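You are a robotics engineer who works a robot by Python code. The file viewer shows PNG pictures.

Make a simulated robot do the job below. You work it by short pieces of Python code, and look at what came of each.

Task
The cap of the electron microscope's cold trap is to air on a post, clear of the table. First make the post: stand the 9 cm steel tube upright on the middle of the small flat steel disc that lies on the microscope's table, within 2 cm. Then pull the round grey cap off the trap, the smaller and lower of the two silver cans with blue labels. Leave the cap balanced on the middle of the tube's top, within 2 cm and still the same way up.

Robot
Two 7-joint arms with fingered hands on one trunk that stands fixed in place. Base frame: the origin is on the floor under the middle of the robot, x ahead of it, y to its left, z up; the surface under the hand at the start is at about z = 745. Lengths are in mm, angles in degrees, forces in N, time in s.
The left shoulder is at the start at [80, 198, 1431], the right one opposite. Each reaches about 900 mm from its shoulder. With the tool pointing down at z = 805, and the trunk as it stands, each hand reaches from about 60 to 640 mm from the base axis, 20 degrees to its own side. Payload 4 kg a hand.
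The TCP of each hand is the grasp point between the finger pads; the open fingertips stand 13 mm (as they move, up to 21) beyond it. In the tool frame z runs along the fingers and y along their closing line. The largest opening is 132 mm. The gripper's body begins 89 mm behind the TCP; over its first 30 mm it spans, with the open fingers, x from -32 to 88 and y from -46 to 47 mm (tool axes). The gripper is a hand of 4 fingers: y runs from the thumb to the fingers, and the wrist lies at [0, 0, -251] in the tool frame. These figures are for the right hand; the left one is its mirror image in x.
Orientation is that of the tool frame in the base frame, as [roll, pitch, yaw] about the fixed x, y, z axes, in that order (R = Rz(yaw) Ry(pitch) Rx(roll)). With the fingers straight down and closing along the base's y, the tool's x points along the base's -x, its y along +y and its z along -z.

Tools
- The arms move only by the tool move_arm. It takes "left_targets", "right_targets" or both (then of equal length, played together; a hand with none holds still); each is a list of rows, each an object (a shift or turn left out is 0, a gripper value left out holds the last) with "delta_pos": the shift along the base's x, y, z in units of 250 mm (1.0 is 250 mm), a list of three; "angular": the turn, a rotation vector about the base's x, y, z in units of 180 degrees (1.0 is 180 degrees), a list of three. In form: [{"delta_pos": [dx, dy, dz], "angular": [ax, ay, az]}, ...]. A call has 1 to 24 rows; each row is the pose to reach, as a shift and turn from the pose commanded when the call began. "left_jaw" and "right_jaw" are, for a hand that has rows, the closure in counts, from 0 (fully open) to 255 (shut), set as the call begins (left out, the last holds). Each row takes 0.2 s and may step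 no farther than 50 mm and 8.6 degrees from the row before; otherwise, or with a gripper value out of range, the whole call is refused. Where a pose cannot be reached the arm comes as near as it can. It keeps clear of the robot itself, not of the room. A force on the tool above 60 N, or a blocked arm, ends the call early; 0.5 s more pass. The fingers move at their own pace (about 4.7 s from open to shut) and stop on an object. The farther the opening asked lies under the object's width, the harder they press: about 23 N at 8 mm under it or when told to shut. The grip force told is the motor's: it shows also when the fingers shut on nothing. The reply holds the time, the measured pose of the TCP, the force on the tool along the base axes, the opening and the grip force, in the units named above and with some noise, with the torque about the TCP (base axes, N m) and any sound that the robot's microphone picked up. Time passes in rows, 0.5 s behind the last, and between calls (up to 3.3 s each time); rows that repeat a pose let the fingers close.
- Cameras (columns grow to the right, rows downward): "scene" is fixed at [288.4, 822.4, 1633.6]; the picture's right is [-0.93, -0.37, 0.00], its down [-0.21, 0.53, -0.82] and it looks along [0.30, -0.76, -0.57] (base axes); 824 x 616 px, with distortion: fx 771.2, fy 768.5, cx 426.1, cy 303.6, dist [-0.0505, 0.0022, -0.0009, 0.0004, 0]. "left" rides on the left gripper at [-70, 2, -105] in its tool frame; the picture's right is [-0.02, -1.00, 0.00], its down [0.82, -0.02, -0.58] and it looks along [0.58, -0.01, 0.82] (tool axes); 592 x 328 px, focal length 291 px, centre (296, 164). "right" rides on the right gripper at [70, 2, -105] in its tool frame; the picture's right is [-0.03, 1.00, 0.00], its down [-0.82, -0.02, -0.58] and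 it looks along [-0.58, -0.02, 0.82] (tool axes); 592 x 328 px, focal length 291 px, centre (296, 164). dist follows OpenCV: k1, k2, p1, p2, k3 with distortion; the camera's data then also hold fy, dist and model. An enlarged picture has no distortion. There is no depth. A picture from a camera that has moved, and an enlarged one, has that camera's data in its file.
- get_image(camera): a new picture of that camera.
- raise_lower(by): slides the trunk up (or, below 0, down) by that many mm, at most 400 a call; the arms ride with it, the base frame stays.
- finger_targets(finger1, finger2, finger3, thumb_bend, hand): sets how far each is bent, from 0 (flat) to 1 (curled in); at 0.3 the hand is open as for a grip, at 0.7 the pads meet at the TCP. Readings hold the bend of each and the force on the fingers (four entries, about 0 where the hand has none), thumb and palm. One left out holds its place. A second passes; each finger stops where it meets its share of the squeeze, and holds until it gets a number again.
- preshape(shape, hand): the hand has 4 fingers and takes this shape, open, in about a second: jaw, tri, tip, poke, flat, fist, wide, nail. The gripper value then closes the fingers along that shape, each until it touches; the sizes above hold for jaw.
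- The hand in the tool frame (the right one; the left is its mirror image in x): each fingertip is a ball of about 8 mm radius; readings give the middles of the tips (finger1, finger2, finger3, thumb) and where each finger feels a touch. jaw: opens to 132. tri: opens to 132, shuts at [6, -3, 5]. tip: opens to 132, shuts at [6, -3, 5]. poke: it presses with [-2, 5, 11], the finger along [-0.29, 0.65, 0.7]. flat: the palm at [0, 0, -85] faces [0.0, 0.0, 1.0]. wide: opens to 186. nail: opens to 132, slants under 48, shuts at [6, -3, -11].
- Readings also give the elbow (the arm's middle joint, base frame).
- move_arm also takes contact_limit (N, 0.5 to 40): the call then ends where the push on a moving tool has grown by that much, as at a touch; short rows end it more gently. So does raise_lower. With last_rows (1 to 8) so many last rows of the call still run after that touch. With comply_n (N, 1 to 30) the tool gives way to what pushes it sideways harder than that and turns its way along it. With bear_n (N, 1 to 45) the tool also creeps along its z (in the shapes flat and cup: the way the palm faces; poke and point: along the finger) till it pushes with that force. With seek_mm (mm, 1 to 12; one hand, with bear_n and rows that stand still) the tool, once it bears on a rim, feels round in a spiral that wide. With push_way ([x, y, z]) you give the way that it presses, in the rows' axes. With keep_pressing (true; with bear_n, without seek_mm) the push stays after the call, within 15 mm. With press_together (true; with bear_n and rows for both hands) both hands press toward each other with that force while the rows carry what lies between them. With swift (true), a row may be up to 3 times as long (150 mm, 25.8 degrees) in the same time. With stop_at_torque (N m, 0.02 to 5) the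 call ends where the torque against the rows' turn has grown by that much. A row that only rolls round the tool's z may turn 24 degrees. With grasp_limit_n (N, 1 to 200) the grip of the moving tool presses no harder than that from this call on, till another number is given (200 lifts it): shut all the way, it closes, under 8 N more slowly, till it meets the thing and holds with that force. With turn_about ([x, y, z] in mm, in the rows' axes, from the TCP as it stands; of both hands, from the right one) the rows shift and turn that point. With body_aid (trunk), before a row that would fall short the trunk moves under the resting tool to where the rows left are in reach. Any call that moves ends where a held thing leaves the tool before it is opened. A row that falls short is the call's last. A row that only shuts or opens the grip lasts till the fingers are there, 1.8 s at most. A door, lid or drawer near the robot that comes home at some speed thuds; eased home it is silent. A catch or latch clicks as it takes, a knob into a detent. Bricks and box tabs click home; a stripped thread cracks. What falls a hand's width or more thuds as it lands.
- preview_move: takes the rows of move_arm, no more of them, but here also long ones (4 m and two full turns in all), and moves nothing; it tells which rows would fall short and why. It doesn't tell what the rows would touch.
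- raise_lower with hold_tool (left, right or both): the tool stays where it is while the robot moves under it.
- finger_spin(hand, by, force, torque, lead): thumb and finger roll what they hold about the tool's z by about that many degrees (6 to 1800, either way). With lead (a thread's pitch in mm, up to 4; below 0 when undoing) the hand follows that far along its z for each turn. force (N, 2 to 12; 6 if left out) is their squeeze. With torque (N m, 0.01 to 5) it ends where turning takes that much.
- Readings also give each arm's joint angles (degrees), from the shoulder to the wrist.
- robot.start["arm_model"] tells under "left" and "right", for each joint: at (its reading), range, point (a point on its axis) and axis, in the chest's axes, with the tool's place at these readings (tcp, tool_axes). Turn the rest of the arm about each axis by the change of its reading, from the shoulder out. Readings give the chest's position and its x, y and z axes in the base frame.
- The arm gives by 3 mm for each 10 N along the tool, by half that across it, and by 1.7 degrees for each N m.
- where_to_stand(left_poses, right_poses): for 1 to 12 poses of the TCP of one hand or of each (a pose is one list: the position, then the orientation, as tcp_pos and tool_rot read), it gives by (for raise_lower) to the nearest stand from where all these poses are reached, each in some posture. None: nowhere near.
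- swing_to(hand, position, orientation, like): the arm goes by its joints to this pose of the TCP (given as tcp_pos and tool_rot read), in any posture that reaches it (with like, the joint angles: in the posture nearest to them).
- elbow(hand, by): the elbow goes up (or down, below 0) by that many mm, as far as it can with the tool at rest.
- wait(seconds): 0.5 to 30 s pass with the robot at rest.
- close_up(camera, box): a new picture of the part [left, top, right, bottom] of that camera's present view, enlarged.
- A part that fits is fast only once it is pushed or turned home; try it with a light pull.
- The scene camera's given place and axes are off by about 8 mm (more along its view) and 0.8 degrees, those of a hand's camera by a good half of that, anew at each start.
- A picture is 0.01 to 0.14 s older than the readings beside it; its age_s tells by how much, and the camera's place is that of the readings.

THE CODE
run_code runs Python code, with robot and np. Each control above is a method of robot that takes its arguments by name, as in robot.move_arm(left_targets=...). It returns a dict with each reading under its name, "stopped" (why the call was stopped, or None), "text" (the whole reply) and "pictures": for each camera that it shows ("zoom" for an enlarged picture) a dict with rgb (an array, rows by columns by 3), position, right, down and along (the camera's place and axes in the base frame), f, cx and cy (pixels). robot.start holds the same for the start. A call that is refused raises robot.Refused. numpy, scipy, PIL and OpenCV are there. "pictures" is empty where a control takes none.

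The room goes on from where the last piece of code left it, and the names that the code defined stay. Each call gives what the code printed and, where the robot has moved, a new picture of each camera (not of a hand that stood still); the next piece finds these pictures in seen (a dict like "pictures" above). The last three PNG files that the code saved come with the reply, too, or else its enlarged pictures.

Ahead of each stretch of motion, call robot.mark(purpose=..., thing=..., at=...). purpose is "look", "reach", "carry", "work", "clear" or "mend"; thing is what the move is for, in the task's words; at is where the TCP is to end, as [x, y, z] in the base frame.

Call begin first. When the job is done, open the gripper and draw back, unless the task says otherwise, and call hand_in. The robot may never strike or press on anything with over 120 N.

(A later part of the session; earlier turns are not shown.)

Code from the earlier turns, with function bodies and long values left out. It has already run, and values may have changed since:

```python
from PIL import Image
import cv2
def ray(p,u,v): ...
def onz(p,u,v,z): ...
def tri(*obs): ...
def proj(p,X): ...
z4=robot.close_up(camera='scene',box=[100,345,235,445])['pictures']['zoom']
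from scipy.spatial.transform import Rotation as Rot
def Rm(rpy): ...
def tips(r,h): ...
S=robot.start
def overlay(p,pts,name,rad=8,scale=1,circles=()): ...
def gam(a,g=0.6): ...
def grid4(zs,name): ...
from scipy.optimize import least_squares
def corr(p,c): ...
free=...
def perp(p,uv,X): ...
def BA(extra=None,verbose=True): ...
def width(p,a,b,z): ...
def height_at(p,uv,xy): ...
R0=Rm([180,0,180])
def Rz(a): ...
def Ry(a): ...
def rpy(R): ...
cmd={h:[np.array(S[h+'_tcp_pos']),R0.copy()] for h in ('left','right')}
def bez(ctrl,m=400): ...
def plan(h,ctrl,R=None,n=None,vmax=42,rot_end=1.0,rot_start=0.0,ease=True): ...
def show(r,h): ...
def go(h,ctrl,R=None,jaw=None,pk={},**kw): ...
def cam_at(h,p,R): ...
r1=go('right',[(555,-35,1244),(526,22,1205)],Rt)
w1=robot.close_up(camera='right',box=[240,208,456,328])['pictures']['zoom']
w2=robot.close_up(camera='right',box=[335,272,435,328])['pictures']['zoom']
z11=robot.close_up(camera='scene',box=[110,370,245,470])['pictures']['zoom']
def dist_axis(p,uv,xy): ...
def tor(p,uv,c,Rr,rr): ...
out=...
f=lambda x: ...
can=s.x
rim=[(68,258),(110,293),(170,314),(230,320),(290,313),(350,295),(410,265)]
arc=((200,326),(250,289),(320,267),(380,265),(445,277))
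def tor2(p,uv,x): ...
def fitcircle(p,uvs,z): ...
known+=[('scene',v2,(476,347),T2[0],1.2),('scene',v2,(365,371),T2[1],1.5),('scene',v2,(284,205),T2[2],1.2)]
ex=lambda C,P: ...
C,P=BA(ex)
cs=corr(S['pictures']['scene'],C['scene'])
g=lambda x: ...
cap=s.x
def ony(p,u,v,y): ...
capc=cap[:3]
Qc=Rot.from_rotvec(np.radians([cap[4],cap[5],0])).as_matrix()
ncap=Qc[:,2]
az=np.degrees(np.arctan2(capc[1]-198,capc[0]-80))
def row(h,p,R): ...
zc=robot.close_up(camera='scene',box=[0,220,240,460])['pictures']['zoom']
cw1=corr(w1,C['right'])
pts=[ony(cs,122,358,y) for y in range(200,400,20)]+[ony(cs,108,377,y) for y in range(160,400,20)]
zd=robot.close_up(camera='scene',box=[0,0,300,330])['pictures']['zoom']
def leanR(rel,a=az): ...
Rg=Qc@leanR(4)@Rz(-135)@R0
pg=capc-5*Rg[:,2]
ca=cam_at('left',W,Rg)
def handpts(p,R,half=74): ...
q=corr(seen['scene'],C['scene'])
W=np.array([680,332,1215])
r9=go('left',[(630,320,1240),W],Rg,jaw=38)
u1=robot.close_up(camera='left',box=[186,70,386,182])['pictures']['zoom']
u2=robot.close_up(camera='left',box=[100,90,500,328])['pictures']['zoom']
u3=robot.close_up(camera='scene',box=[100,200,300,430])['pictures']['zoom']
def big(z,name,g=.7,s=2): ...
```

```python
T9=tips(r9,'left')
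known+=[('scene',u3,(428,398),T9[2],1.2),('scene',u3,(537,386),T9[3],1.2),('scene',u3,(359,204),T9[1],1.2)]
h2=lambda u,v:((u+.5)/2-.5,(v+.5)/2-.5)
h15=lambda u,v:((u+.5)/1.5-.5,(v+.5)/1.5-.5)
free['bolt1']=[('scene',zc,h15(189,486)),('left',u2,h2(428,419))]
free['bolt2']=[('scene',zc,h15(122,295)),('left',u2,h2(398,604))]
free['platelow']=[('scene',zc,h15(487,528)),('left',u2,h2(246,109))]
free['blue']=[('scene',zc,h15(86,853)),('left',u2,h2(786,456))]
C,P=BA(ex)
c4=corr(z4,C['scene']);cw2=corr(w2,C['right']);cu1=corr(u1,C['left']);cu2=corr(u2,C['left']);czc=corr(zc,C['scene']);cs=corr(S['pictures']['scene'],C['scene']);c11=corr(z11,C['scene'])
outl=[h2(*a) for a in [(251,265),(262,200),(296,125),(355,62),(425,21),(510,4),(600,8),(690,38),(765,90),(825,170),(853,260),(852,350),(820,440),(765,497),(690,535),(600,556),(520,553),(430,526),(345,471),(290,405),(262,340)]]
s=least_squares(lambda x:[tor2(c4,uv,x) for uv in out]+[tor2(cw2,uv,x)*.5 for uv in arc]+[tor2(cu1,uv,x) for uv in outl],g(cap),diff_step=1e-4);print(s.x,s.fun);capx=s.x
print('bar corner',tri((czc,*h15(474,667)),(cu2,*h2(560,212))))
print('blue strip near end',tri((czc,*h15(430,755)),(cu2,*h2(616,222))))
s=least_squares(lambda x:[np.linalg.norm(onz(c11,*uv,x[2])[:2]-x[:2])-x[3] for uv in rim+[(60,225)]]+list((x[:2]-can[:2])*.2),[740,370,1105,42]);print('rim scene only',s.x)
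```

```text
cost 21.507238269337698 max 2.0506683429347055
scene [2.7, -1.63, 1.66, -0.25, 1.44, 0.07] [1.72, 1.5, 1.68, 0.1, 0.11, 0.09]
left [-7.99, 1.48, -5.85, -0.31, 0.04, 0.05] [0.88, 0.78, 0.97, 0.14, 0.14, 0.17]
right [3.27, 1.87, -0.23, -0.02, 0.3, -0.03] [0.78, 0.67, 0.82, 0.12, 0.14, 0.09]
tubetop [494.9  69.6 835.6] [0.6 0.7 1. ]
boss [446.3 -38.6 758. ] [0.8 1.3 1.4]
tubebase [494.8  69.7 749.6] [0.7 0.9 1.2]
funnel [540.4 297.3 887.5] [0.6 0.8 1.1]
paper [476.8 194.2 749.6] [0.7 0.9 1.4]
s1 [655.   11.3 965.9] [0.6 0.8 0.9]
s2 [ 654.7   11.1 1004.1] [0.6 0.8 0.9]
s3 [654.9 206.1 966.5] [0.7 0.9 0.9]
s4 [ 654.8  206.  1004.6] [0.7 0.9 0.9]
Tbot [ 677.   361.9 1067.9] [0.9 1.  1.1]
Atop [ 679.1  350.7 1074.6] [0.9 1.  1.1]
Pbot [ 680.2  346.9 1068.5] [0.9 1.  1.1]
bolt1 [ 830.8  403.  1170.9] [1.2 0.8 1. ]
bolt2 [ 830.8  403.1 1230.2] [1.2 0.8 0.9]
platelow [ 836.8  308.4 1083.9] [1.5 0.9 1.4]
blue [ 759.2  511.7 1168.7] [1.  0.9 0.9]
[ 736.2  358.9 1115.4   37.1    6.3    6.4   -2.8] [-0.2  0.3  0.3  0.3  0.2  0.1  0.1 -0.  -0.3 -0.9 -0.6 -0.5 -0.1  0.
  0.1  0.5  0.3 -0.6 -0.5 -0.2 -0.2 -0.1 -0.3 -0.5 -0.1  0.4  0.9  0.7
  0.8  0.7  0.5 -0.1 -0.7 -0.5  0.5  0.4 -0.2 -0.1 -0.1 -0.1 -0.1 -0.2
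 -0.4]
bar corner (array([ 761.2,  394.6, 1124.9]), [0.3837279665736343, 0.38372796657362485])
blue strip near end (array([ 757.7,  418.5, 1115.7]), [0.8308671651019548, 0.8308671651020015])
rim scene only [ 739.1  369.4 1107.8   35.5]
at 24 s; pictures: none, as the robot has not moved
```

```python
def onplane(p,uv,X0,n):
    o,d=ray(p,*uv);return o+d*((np.array(X0)-o)@n)/(d@n)
R9=Rm(r9['left_tool_rot']);p9=np.array(r9['left_tcp_pos'])
for yy in (-45,-30,0):
    print(yy,[((onplane(cs,uv,p9+yy*R9[:,1],R9[:,1])-p9)@R9).round().tolist() for uv in ((155,172),(157,208),(176,215),(180,130),(163,5))])
print('bolt3',onplane(cu2,h2(590,497),[831,0,0],np.array([1.,0,0])))
bot=[h15(*a) for a in ((3,333),(80,298),(150,258),(220,205),(280,140),(312,85))]
for zb_ in (1240,1260,1280):
    print(zb_,fitcircle(czc,bot,zb_))
capc=capx[:3];Qc=Rot.from_rotvec(np.radians([capx[5],capx[6],0])).as_matrix();ncap=Qc[:,2]
Rg=cmd['left'][1];print('cap normal in tool',np.round(Rg.T@ncap,3).tolist())
pg=capc-5*Rg[:,2]
def handpts2(p,R,half): return np.vstack([handpts(p,R,half),np.array(p)+np.array([[44,-35,-95],[44,-35,-128]])@R.T])
q=corr(seen['scene'],C['scene'])
overlay(q,handpts2(pg,Rg,62),'a.png');overlay(q,handpts2(pg-45*Rg[:,2],Rg,62),'b.png');overlay(q,handpts2(p9,R9,62),'c.png')
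```

```text
-45 [[56.0, -45.0, -156.0], [55.0, -45.0, -125.0], [40.0, -45.0, -118.0], [38.0, -45.0, -190.0], [50.0, -45.0, -281.0]]
-30 [[54.0, -30.0, -149.0], [53.0, -30.0, -117.0], [38.0, -30.0, -110.0], [35.0, -30.0, -184.0], [48.0, -30.0, -277.0]]
0 [[50.0, -0.0, -136.0], [48.0, 0.0, -102.0], [33.0, -0.0, -95.0], [30.0, -0.0, -172.0], [44.0, -0.0, -271.0]]
bolt3 [ 831.   483.9 1170.4]
1240 (array([956.9, 390.7, 133.5]), array([-0.4,  0.3,  0.4, -0.1, -0.6,  0.3]))
1260 (array([922.9, 412.4, 126.7]), array([-0.4,  0.3,  0.4, -0.1, -0.5,  0.3]))
1280 (array([888.9, 434.2, 119.9]), array([-0.3,  0.3,  0.4, -0.1, -0.5,  0.3]))
cap normal in tool [0.055, 0.049, -0.997]
at 24 s; pictures: a.png, b.png, c.png
```

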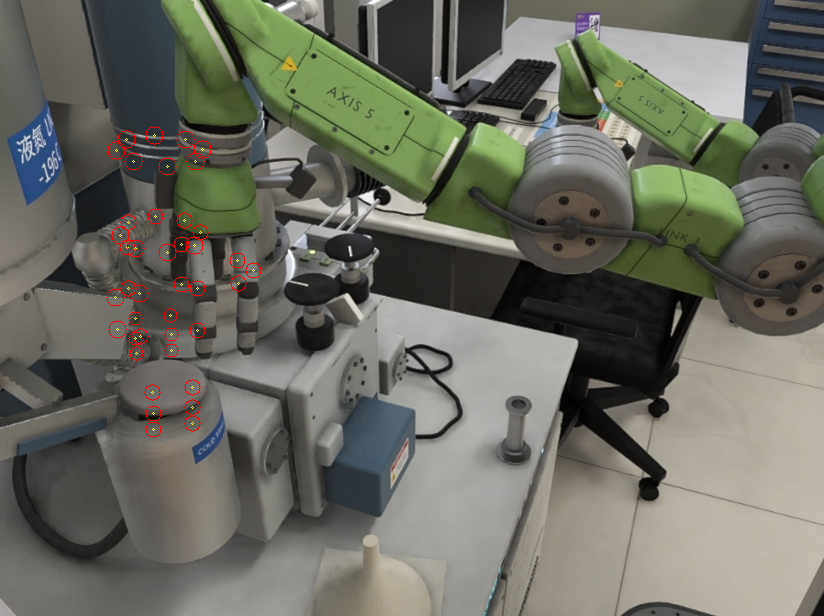

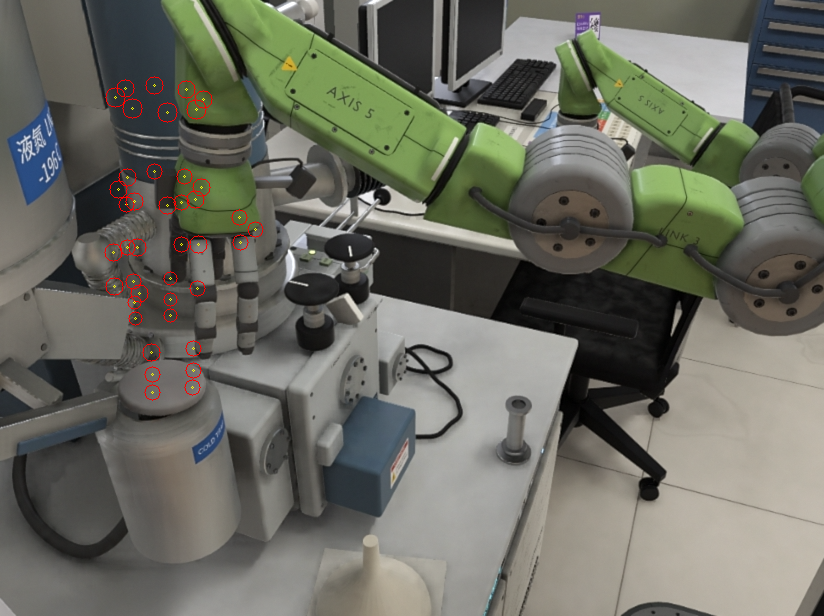

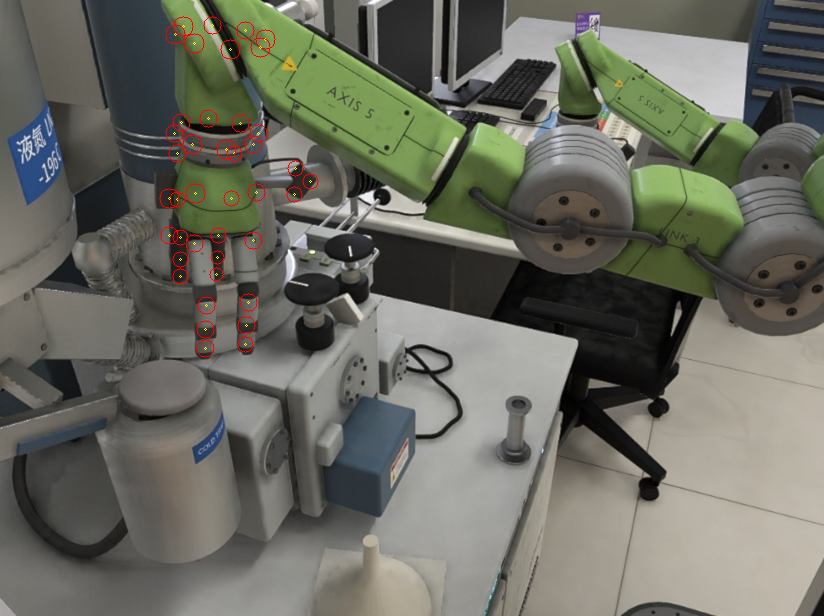

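```python
axc=np.array([739.1,369.6])
rs=[(c11,uv) for uv in ((590,50),(612,65),(635,88),(662,135),(678,190),(688,260),(30,100),(5,135))]+[(cu1,h2(*uv)) for uv in ((176,190),(195,300),(240,380),(300,440),(991,215),(972,330),(930,400),(880,450),(800,505))]
for z in range(1075,1115,5):
    print(z,round(min(np.linalg.norm(onz(p,*uv,z)[:2]-axc) for p,uv in rs),1))
Rg=Qc@leanR(6.5,45)@Rz(-135)@R0
pg=capc-4.5*Rg[:,2];print(pg,rpy(Rg),np.round(Rg.T@ncap,3).tolist(),np.linalg.norm(pg-251*Rg[:,2]-[78.6,197.5,1430]))
for sx in(-18,18):
    for sy in(-47,47):
        t=pg+Rg@[sx,sy,5];print(t,round(np.linalg.norm(t[:2]-axc),1),round((t-capc)@ncap,1))
cmd['left'][0]=np.array(r9['left_tcp_pos'])
ctrl=[pg-85*Rg[:,2]+[-5,-2,0],pg-55*Rg[:,2],pg]
rows,pts,_=plan('left',ctrl,Rg,n=11);print(pts)
print(robot.preview_move(left_targets=rows)['text'])
for p_ in pts:
    d=[]
    for sx in(-18,18):
        for sy in(-63,63):
            X=Qc.T@(p_+Rg@[sx,sy,5]-capc);d.append(np.hypot(max(np.hypot(X[0],X[1])-37.1,0),X[2])-14.3)
    print(round(min(d),1),end=' ')
```

```text
1075 62.6
1080 62.5
1085 61.6
1090 60.9
1095 58.4
1100 54.5
1105 50.5
1110 46.7
[ 735.6  358.1 1119.8] [-177.4  -13.    44.6] [0.113, 0.0, -0.994] 638.570388553843
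[ 690.5  379.8 1113. ] 49.7 -2.5
[ 757.1  313.6 1108.8] 58.8 -2.5
[ 715.5  404.5 1121.1] 42.1 1.5
[ 782.1  338.2 1116.9] 53.2 1.5
[[ 682.2  331.6 1213.8]
 [ 689.3  333.3 1211.1]
 [ 699.3  336.  1205.9]
 [ 710.   339.5 1197.1]
 [ 719.1  343.5 1184.7]
 [ 725.5  347.3 1170. ]
 [ 729.7  350.8 1155. ]
 [ 732.4  353.8 1141.3]
 [ 734.2  356.1 1130.1]
 [ 735.3  357.5 1122.6]
 [ 735.6  358.1 1119.8]]
every row is in reach
left fingertips at the last pose, as now bent (base frame): [[769.0, 302.0, 1108.0], [794.0, 327.0, 1116.0], [703.0, 417.0, 1122.0], [678.0, 392.0, 1114.0]]
86.6 83.5 77.9 69.0 56.6 43.0 30.3 20.6 15.5 14.2 14.1
at 24 s; pictures: scene
```

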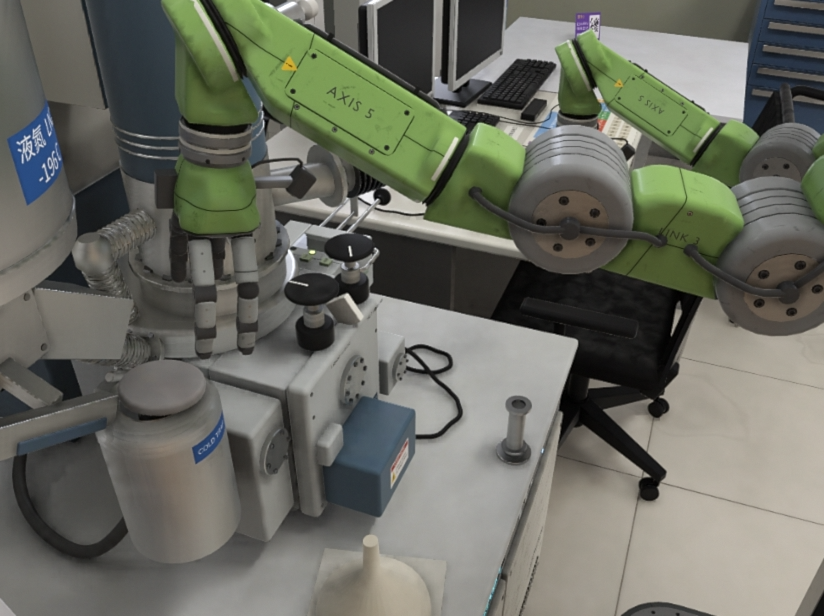

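```python
pg=capc-4.8*Rg[:,2]
robot.mark(purpose='reach',thing='round grey cap of the cold trap',at=pg.round(1).tolist())
r10=go('left',[pg-85*Rg[:,2]+[-5,-2,0],pg-55*Rg[:,2],pg],Rg,jaw=54,pk=dict(n=11))
u4=robot.close_up(camera='left',box=[96,50,496,274])['pictures']['zoom']
u5=robot.close_up(camera='scene',box=[95,340,235,450])['pictures']['zoom']
T=tips(r10,'left');print('tips over cap mid plane',(T-capc)@ncap,'cap in tool',(capc-r10['left_tcp_pos'])@Rm(r10['left_tool_rot']))
q=corr(u4,C['left']);q['rgb']=gam(q['rgb'],.7);overlay(q,T,'a.png',scale=2);q=corr(u5,C['scene']);q['rgb']=gam(q['rgb'],.7);overlay(q,T,'b.png')
```

```text
stopped: None clock 27.2
  tcp_pos [734.9, 359.3, 1120.9]
  tool_rot [-177.6, -12.7, 44.5]
  force [0.6, -0.5, 1.0]
  wrist_torque [0.0, -0.01, -0.01]
  finger_gap 103.0
  grip_force 0.1
  bend [0.39, 0.39, 0.39, 0.39]
  finger forces [0.0, 0.0, 0.0, 0.0, 0.0, 0.0]
  fingertips [[-18.0, 59.1, 6.0], [17.6, 58.5, 5.8], [18.2, -58.3, 6.0], [-18.1, -60.2, 5.0]]
  joint angles [10.4, 64.6, 9.3, 27.1, 27.4, -111.8, -20.3]
  elbow [399.2, 255.2, 1343.0]
  chest [3.4, 0.7, 1429.5]
  > left joints allow a turn about the tool's z of: [150.0, -190.0]
tips over cap mid plane [-2.2  1.8  1.2 -1.7] cap in tool [-0.5  1.4  5.4]
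at 27 s; pictures: scene, left, a.png, b.png
```

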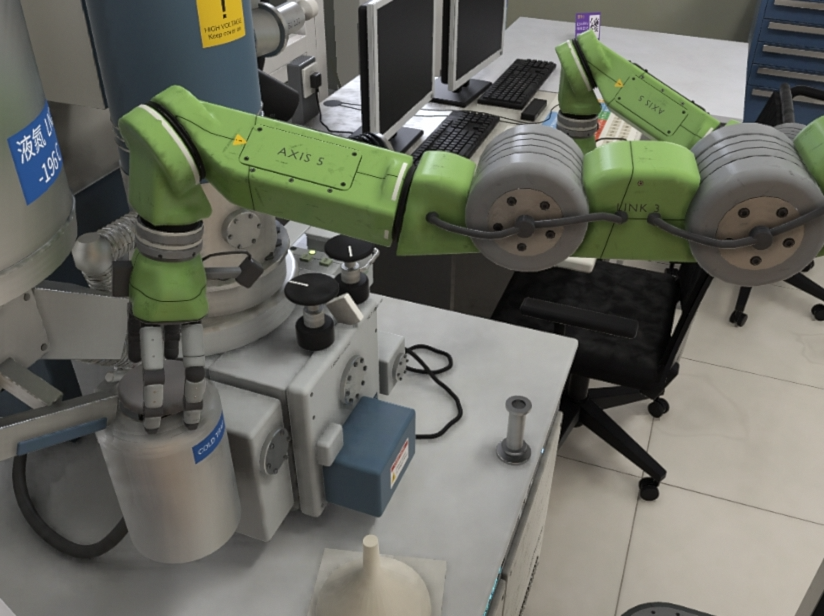

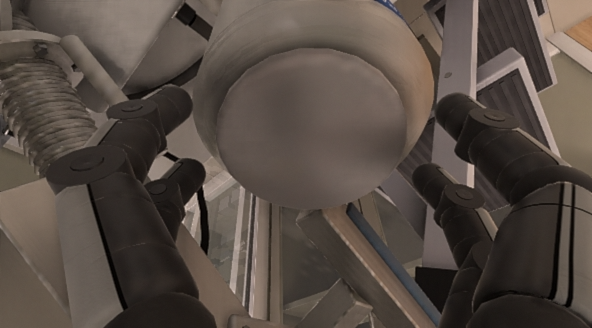

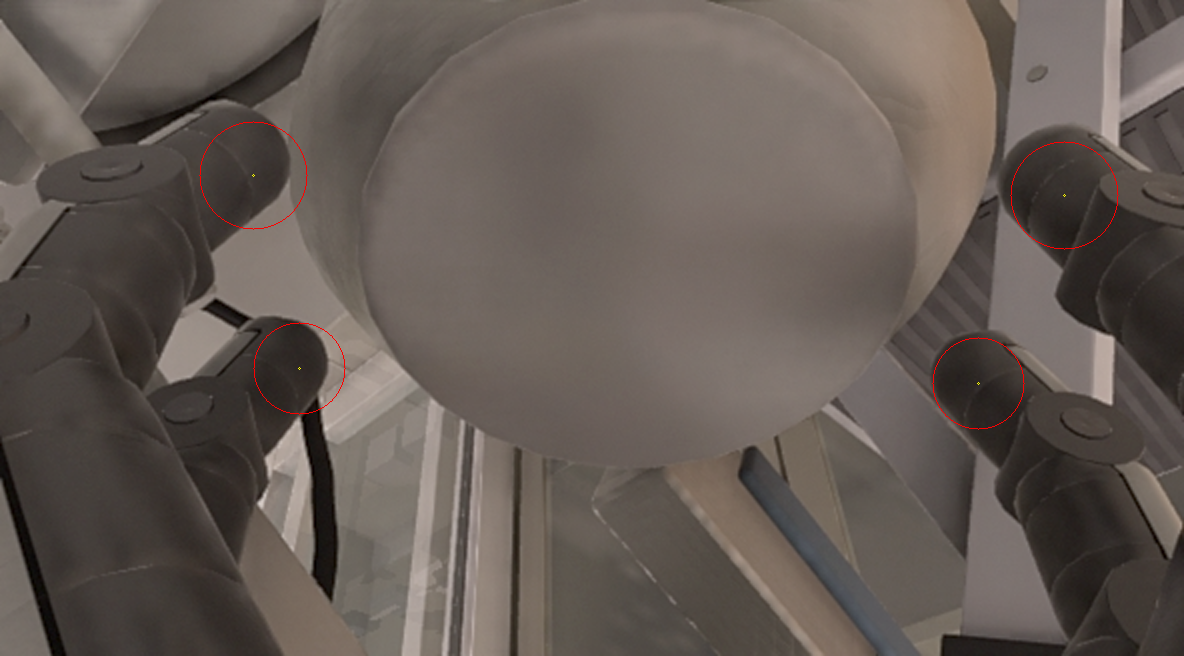

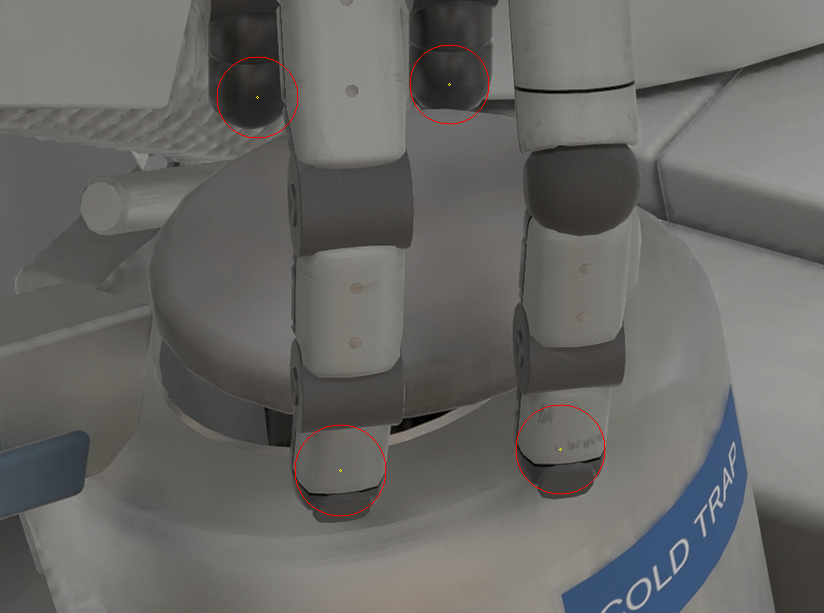

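```python
cmd['left']=[np.array(r10['left_tcp_pos']),Rg]
r11=go('left',[cmd['left'][0]+[0.4,-0.4,-0.3]],jaw=255,pk=dict(n=1),grasp_limit_n=12)
u6=robot.close_up(camera='left',box=[106,20,506,244])['pictures']['zoom']
u7=robot.close_up(camera='scene',box=[95,340,235,450])['pictures']['zoom']
big(u6,'a.png');big(u7,'b.png',s=1)
```

```text
stopped: None clock 29.5
  tcp_pos [735.4, 357.0, 1121.4]
  tool_rot [-177.8, -12.7, 44.5]
  force [0.4, -0.5, -0.5]
  wrist_torque [-0.02, -0.01, 0.0]
  finger_gap 73.1
  grip_force 11.9
  bend [0.49, 0.49, 0.48, 0.48]
  finger forces [10.6, 10.0, 10.6, 0.0, 8.8, 0.0]
  fingertips [[-18.3, 43.3, 4.1], [17.5, 42.5, 5.5], [17.4, -45.2, 5.4], [-19.4, -45.4, 5.5]]
  joint angles [10.4, 64.8, 9.1, 27.0, 27.3, -111.5, -20.3]
  elbow [397.1, 257.4, 1346.5]
  chest [3.5, 0.6, 1429.5]
  > left_touch: [[-15.5, 39.0, 5.5], [15.5, 38.6, 4.9], [16.2, -40.4, 5.2], [-16.1, -40.2, 5.6]]
  > left joints allow a turn about the tool's z of: [150.0, -190.0]
at 30 s; pictures: scene, left, a.png, b.png
```

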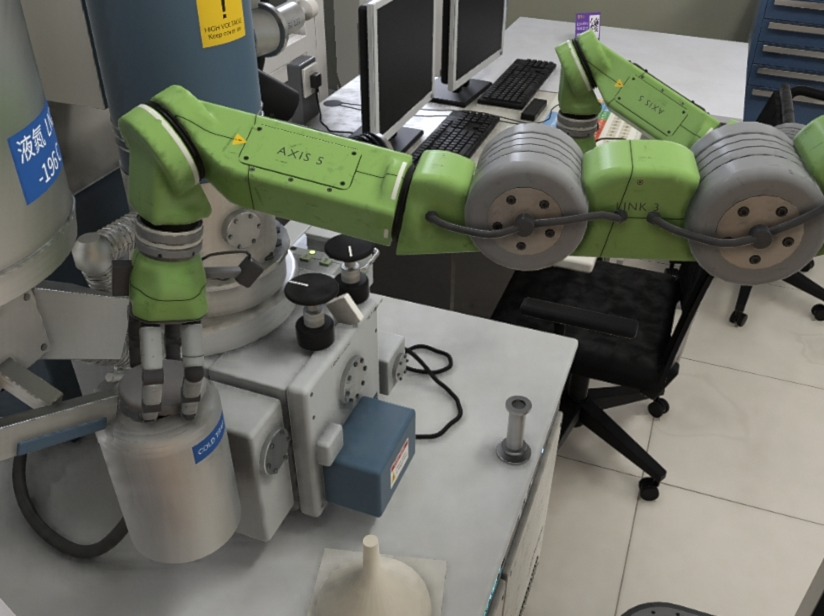

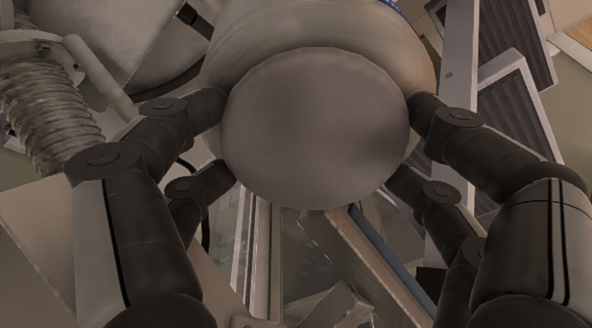

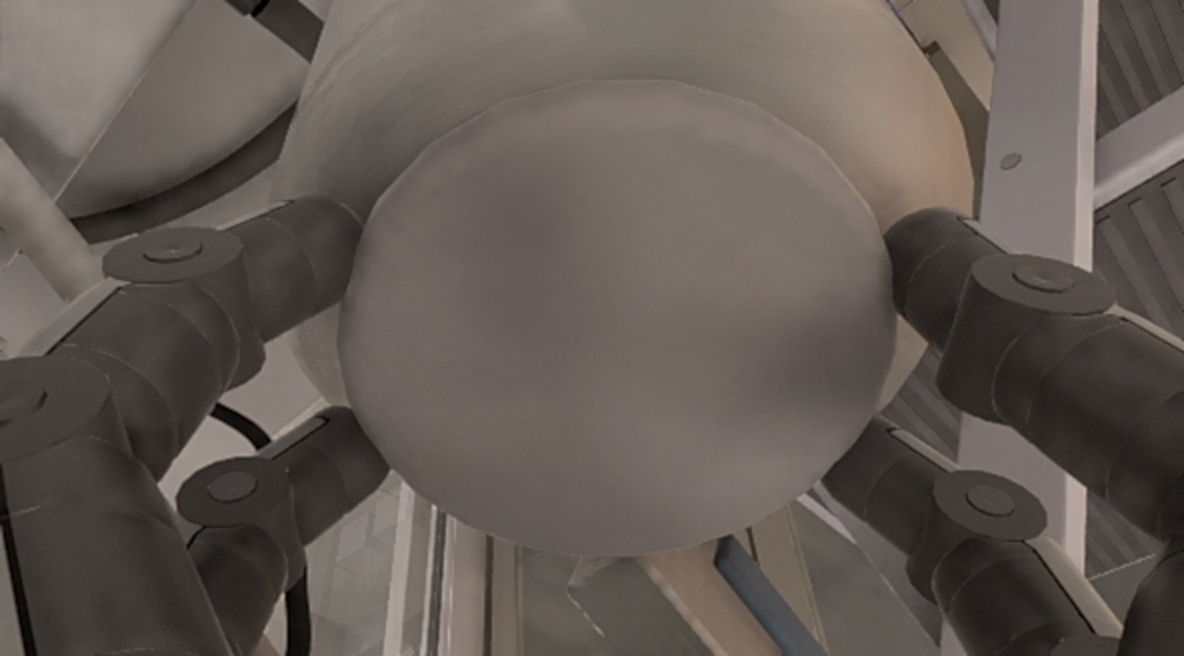

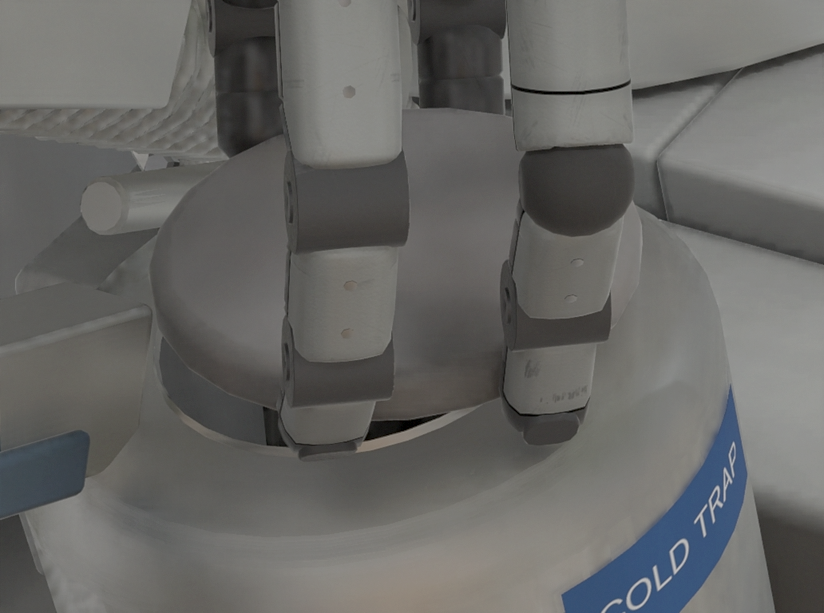

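```python
cmd['left'][0]=np.array(r11['left_tcp_pos'])
pl=cmd['left'][0]+55*ncap
robot.mark(purpose='work',thing='round grey cap of the cold trap',at=pl.round(1).tolist())
r12=go('left',[pl],pk=dict(n=11,ease=False),contact_limit=12)
u8=robot.close_up(camera='left',box=[106,20,506,244])['pictures']['zoom']
u9=robot.close_up(camera='scene',box=[80,305,240,440])['pictures']['zoom']
big(u8,'a.png');big(u9,'b.png',s=1.5)
```

```text
stopped: None clock 32.2
  tcp_pos [732.1, 352.3, 1174.0]
  tool_rot [-177.6, -12.7, 44.5]
  force [0.0, -0.5, 0.0]
  wrist_torque [0.0, -0.01, 0.0]
  finger_gap 73.1
  grip_force 12.1
  bend [0.49, 0.49, 0.48, 0.48]
  finger forces [10.5, 9.9, 10.8, 0.1, 9.1, 0.1]
  fingertips [[-18.3, 43.3, 4.1], [17.5, 42.5, 5.5], [17.4, -45.2, 5.4], [-19.4, -45.4, 5.5]]
  joint angles [9.9, 64.8, 16.2, 25.9, 32.1, -120.6, -15.9]
  elbow [398.5, 253.1, 1368.3]
  chest [3.3, 0.8, 1429.5]
  > left_touch: [[-15.8, 39.6, 5.0], [16.7, 38.7, 5.2], [16.5, -39.4, 5.3], [-16.0, -41.2, 4.6]]
  > left joints allow a turn about the tool's z of: [160.0, -190.0]
at 32 s; pictures: scene, left, a.png, b.png
```

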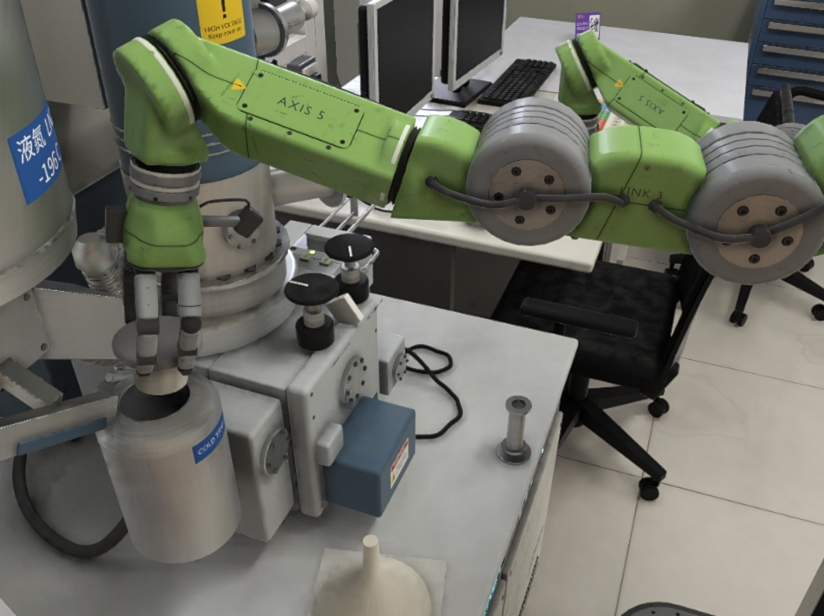

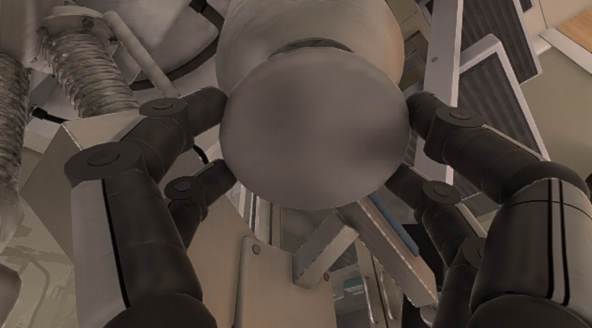

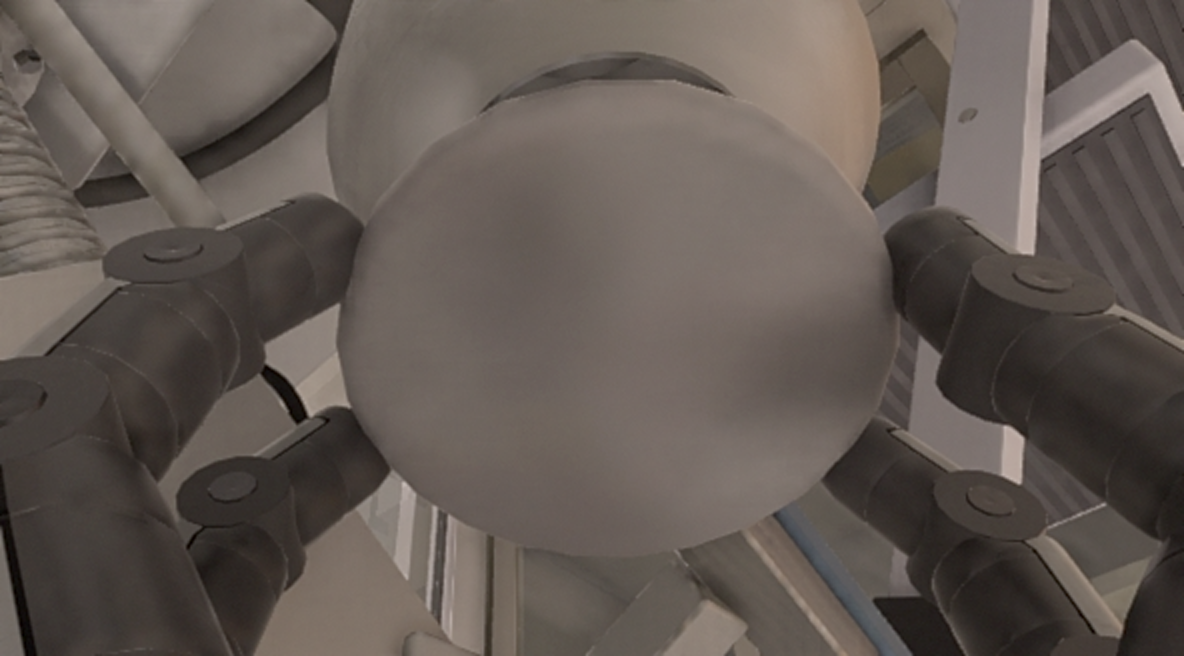

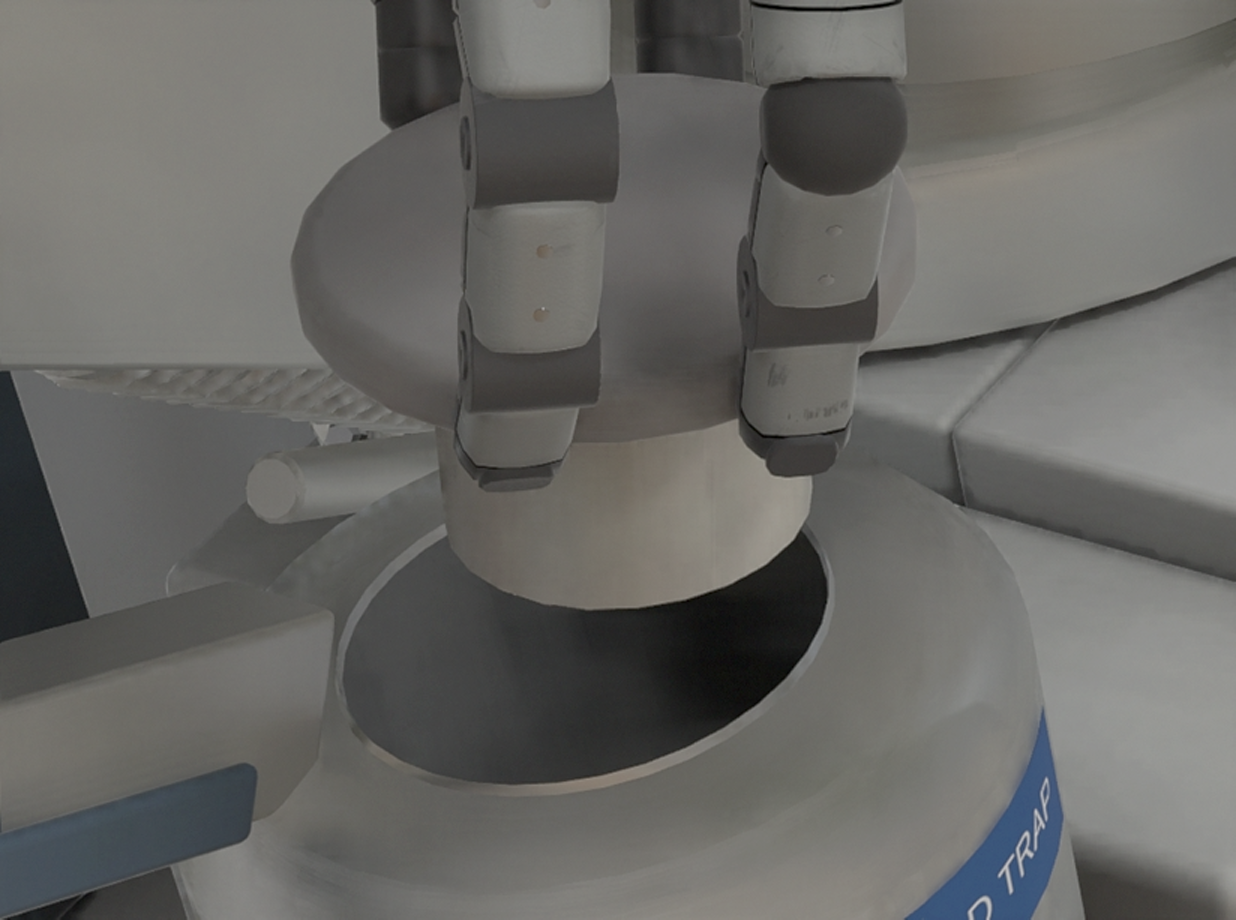

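```python
cu8=corr(u8,C['left']);cu9=corr(u9,C['scene'])
o8=[h2(*a) for a in [(338,335),(345,285),(380,200),(425,149),(500,101),(585,80),(672,80),(755,105),(825,154),(872,215),(897,335),(885,395),(810,488),(750,528),(680,551),(610,557),(540,548),(470,522),(410,482),(350,395)]]
o9=[h15(*a) for a in [(291,265),(303,213),(345,163),(420,118),(640,73),(720,79),(913,225),(914,280),(890,322),(700,430),(620,441),(420,420),(350,380),(305,325)]]
pb=[h15(*a) for a in [(449,545),(472,573),(520,597),(580,609),(640,606),(700,594),(757,570),(798,537)]]
ps=[h15(*a) for a in [(438,440),(442,490),(445,520),(812,482),(811,505)]]
def plugres(p,x,pb,ps):
    n=Rot.from_rotvec(np.radians([x[5],x[6],0])).as_matrix()[:,2];cb=x[:3]-x[7]*n;r=[]
    for uv in pb: r.append((np.linalg.norm(onplane(p,uv,cb,n)-cb)-x[8])*.7)
    for uv in ps:
        o,d=ray(p,*uv);m=np.cross(d,n);m/=np.linalg.norm(m);r.append((abs((cb-o)@m)-x[8])*.5)
    return r
x0=np.concatenate([capx,[40,27]]);x0[:3]+=53*ncap
s=least_squares(lambda x:[tor2(cu8,uv,x) for uv in o8]+[tor2(cu9,uv,x) for uv in o9]+plugres(cu9,x,pb,ps),x0,diff_step=1e-4);print(s.x,s.fun);capy=s.x
s2=least_squares(lambda x:[tor2(cu9,uv,x) for uv in o9]+plugres(cu9,x,pb,ps)+[x[3]+x[4]-43.4,(x[4]-6)*.2],x0,diff_step=1e-4);print('scene only',s2.x,s2.fun)
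R12=Rm(r12['left_tool_rot']);p12=np.array(r12['left_tcp_pos'])
for x in (capy,s2.x):
    n=Rot.from_rotvec(np.radians([x[5],x[6],0])).as_matrix()[:,2]
    print('centre in tool',(x[:3]-p12)@R12,'normal',np.round(n@R12,3).tolist(),'bottom in tool',(x[:3]-x[7]*n-p12)@R12)
print('knob',tri((cs,312,288),(corr(r1['pictures']['right'] if 'right' in r1['pictures'] else w1,C['right']),*((277,246) if 'right' in r1['pictures'] else (102,102)))))
```

```text
[ 733.4  352.6 1168.7   35.8    7.7    8.    -3.    44.6   26. ] [-0.1 -0.5 -0.1  0.2  0.7  0.6  0.8  0.7  0.4  0.3  0.1  0.5 -0.3 -0.
 -0.1 -0.3 -0.5 -0.7 -0.5 -0.2  0.2  0.7  0.6  0.4  0.5  0.4 -1.6 -0.8
 -0.9 -0.1 -0.2  0.2 -0.1 -0.2  0.1  0.1  0.1  0.2 -0.1 -0.2 -0.1  0.
 -0.   0.  -0.  -0.1 -0.2]
scene only [ 737.1  349.6 1165.9   35.7    7.6    7.    -3.4   45.6   26.2] [ 0.   0.5  0.3 -0.1 -0.1 -0.  -0.7  0.3  0.1  0.2 -0.1  0.2 -0.2 -0.3
 -0.  -0.  -0.1  0.1 -0.2 -0.1  0.1  0.4 -0.2 -0.1 -0.1  0.2  0.  -0.1
  0.3]
centre in tool [-0.   0.9  5.4] normal [0.086, 0.021, -0.996] bottom in tool [-3.8 -0.  49.8]
centre in tool [-0.2  5.8  8.1] normal [0.093, 0.004, -0.996] bottom in tool [-4.4  5.6 53.4]
knob (array([ 689.1,  121.8, 1098.8]), [1.1661063619220786, 1.1661063619221304])
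at 32 s; pictures: none, as the robot has not moved
```

```python
nt=np.array([0.096,0.01,-1]);nt/=np.linalg.norm(nt);bt=np.array([-4.3,-0.7,50.])
def level(R,nt):
    n=R@nt;ax=np.cross(n,[0,0,1]);return Rot.from_rotvec(ax/np.linalg.norm(ax)*np.arcsin(np.linalg.norm(ax))).as_matrix()
M=level(R12,nt);Rp=M@cmd['left'][1];Rpm=M@R12
post=np.array([446.7,-38.4,847.2])
pp=post-Rpm@bt;ph=pp+[0,0,14];print(pp,rpy(Rpm))
cmd['left'][0]=p12
ctrl=[(600,325,1215),(470,230,1200),(ph[0],ph[1],1130),ph]
rows,pts,_=plan('left',ctrl,Rp,n=24);print(pts)
pv=robot.preview_move(left_targets=rows)['text'];print(pv)
if pv.startswith('every row'):
    robot.mark(purpose='carry',thing='round grey cap of the cold trap',at=pp.round(1).tolist())
    r13=go('left',ctrl,Rp,pk=dict(n=24))
    t1=robot.close_up(camera='scene',box=[452,345,588,447])['pictures']['zoom']
    t2=robot.close_up(camera='right',box=[432,30,592,120])['pictures']['zoom']
    t3=robot.close_up(camera='left',box=[106,0,506,224])['pictures']['zoom']
    big(t1,'a.png',s=1.5);big(t2,'b.png');big(t3,'c.png')
```

```text
[446.5 -38.9 897.4] [179.4  -5.5  45. ]
[[ 729.   351.6 1175. ]
 [ 719.9  349.6 1177.6]
 [ 705.5  345.7 1181.4]
 [ 686.3  339.4 1185.8]
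 [ 663.3  329.9 1189.8]
 [ 637.6  316.4 1192.7]
 [ 610.6  298.2 1193.7]
 [ 583.6  275.1 1192.2]
 [ 558.1  247.6 1187.7]
 [ 534.9  216.5 1179.9]
 [ 514.6  183.1 1168.8]
 [ 497.4  148.4 1154.3]
 [ 483.2  113.9 1136.7]
 [ 471.9   80.8 1116. ]
 [ 463.2   50.3 1092.4]
 [ 456.8   23.5 1066.5]
 [ 452.4    1.5 1038.9]
 [ 449.6  -15.2 1011. ]
 [ 447.9  -26.7  984.2]
 [ 447.   -33.6  960. ]
 [ 446.7  -37.1  939.8]
 [ 446.5  -38.5  924.4]
 [ 446.5  -38.9  914.7]
 [ 446.5  -38.9  911.4]]
every row is in reach
left fingertips at the last pose, as now bent (base frame): [[466.0, -82.0, 906.0], [491.0, -57.0, 909.0], [429.0, 5.0, 909.0], [402.0, -20.0, 905.0]]
stopped: None clock 38.3
  tcp_pos [447.9, -38.4, 910.7]
  tool_rot [179.6, -5.8, 45.2]
  force [0.1, 0.6, -0.5]
  wrist_torque [0.0, 0.0, 0.0]
  finger_gap 73.1
  grip_force 12.1
  bend [0.49, 0.49, 0.48, 0.48]
  finger forces [10.9, 10.1, 11.4, 0.0, 9.8, 0.0]
  fingertips [[-18.3, 43.3, 4.1], [17.5, 42.5, 5.5], [17.4, -45.2, 5.4], [-19.4, -45.4, 5.5]]
  joint angles [-36.0, -8.4, 54.5, 49.3, 32.7, -115.4, 29.1]
  elbow [178.6, 129.7, 1169.1]
  chest [2.7, -0.5, 1425.0]
  > left_touch: [[-15.6, 39.3, 5.9], [16.6, 38.9, 4.6], [16.5, -39.7, 4.8], [-15.8, -41.0, 6.1]]
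  > left joints allow a turn about the tool's z of: [200.0, -150.0]
at 38 s; pictures: scene, left, a.png, b.png, c.png
```

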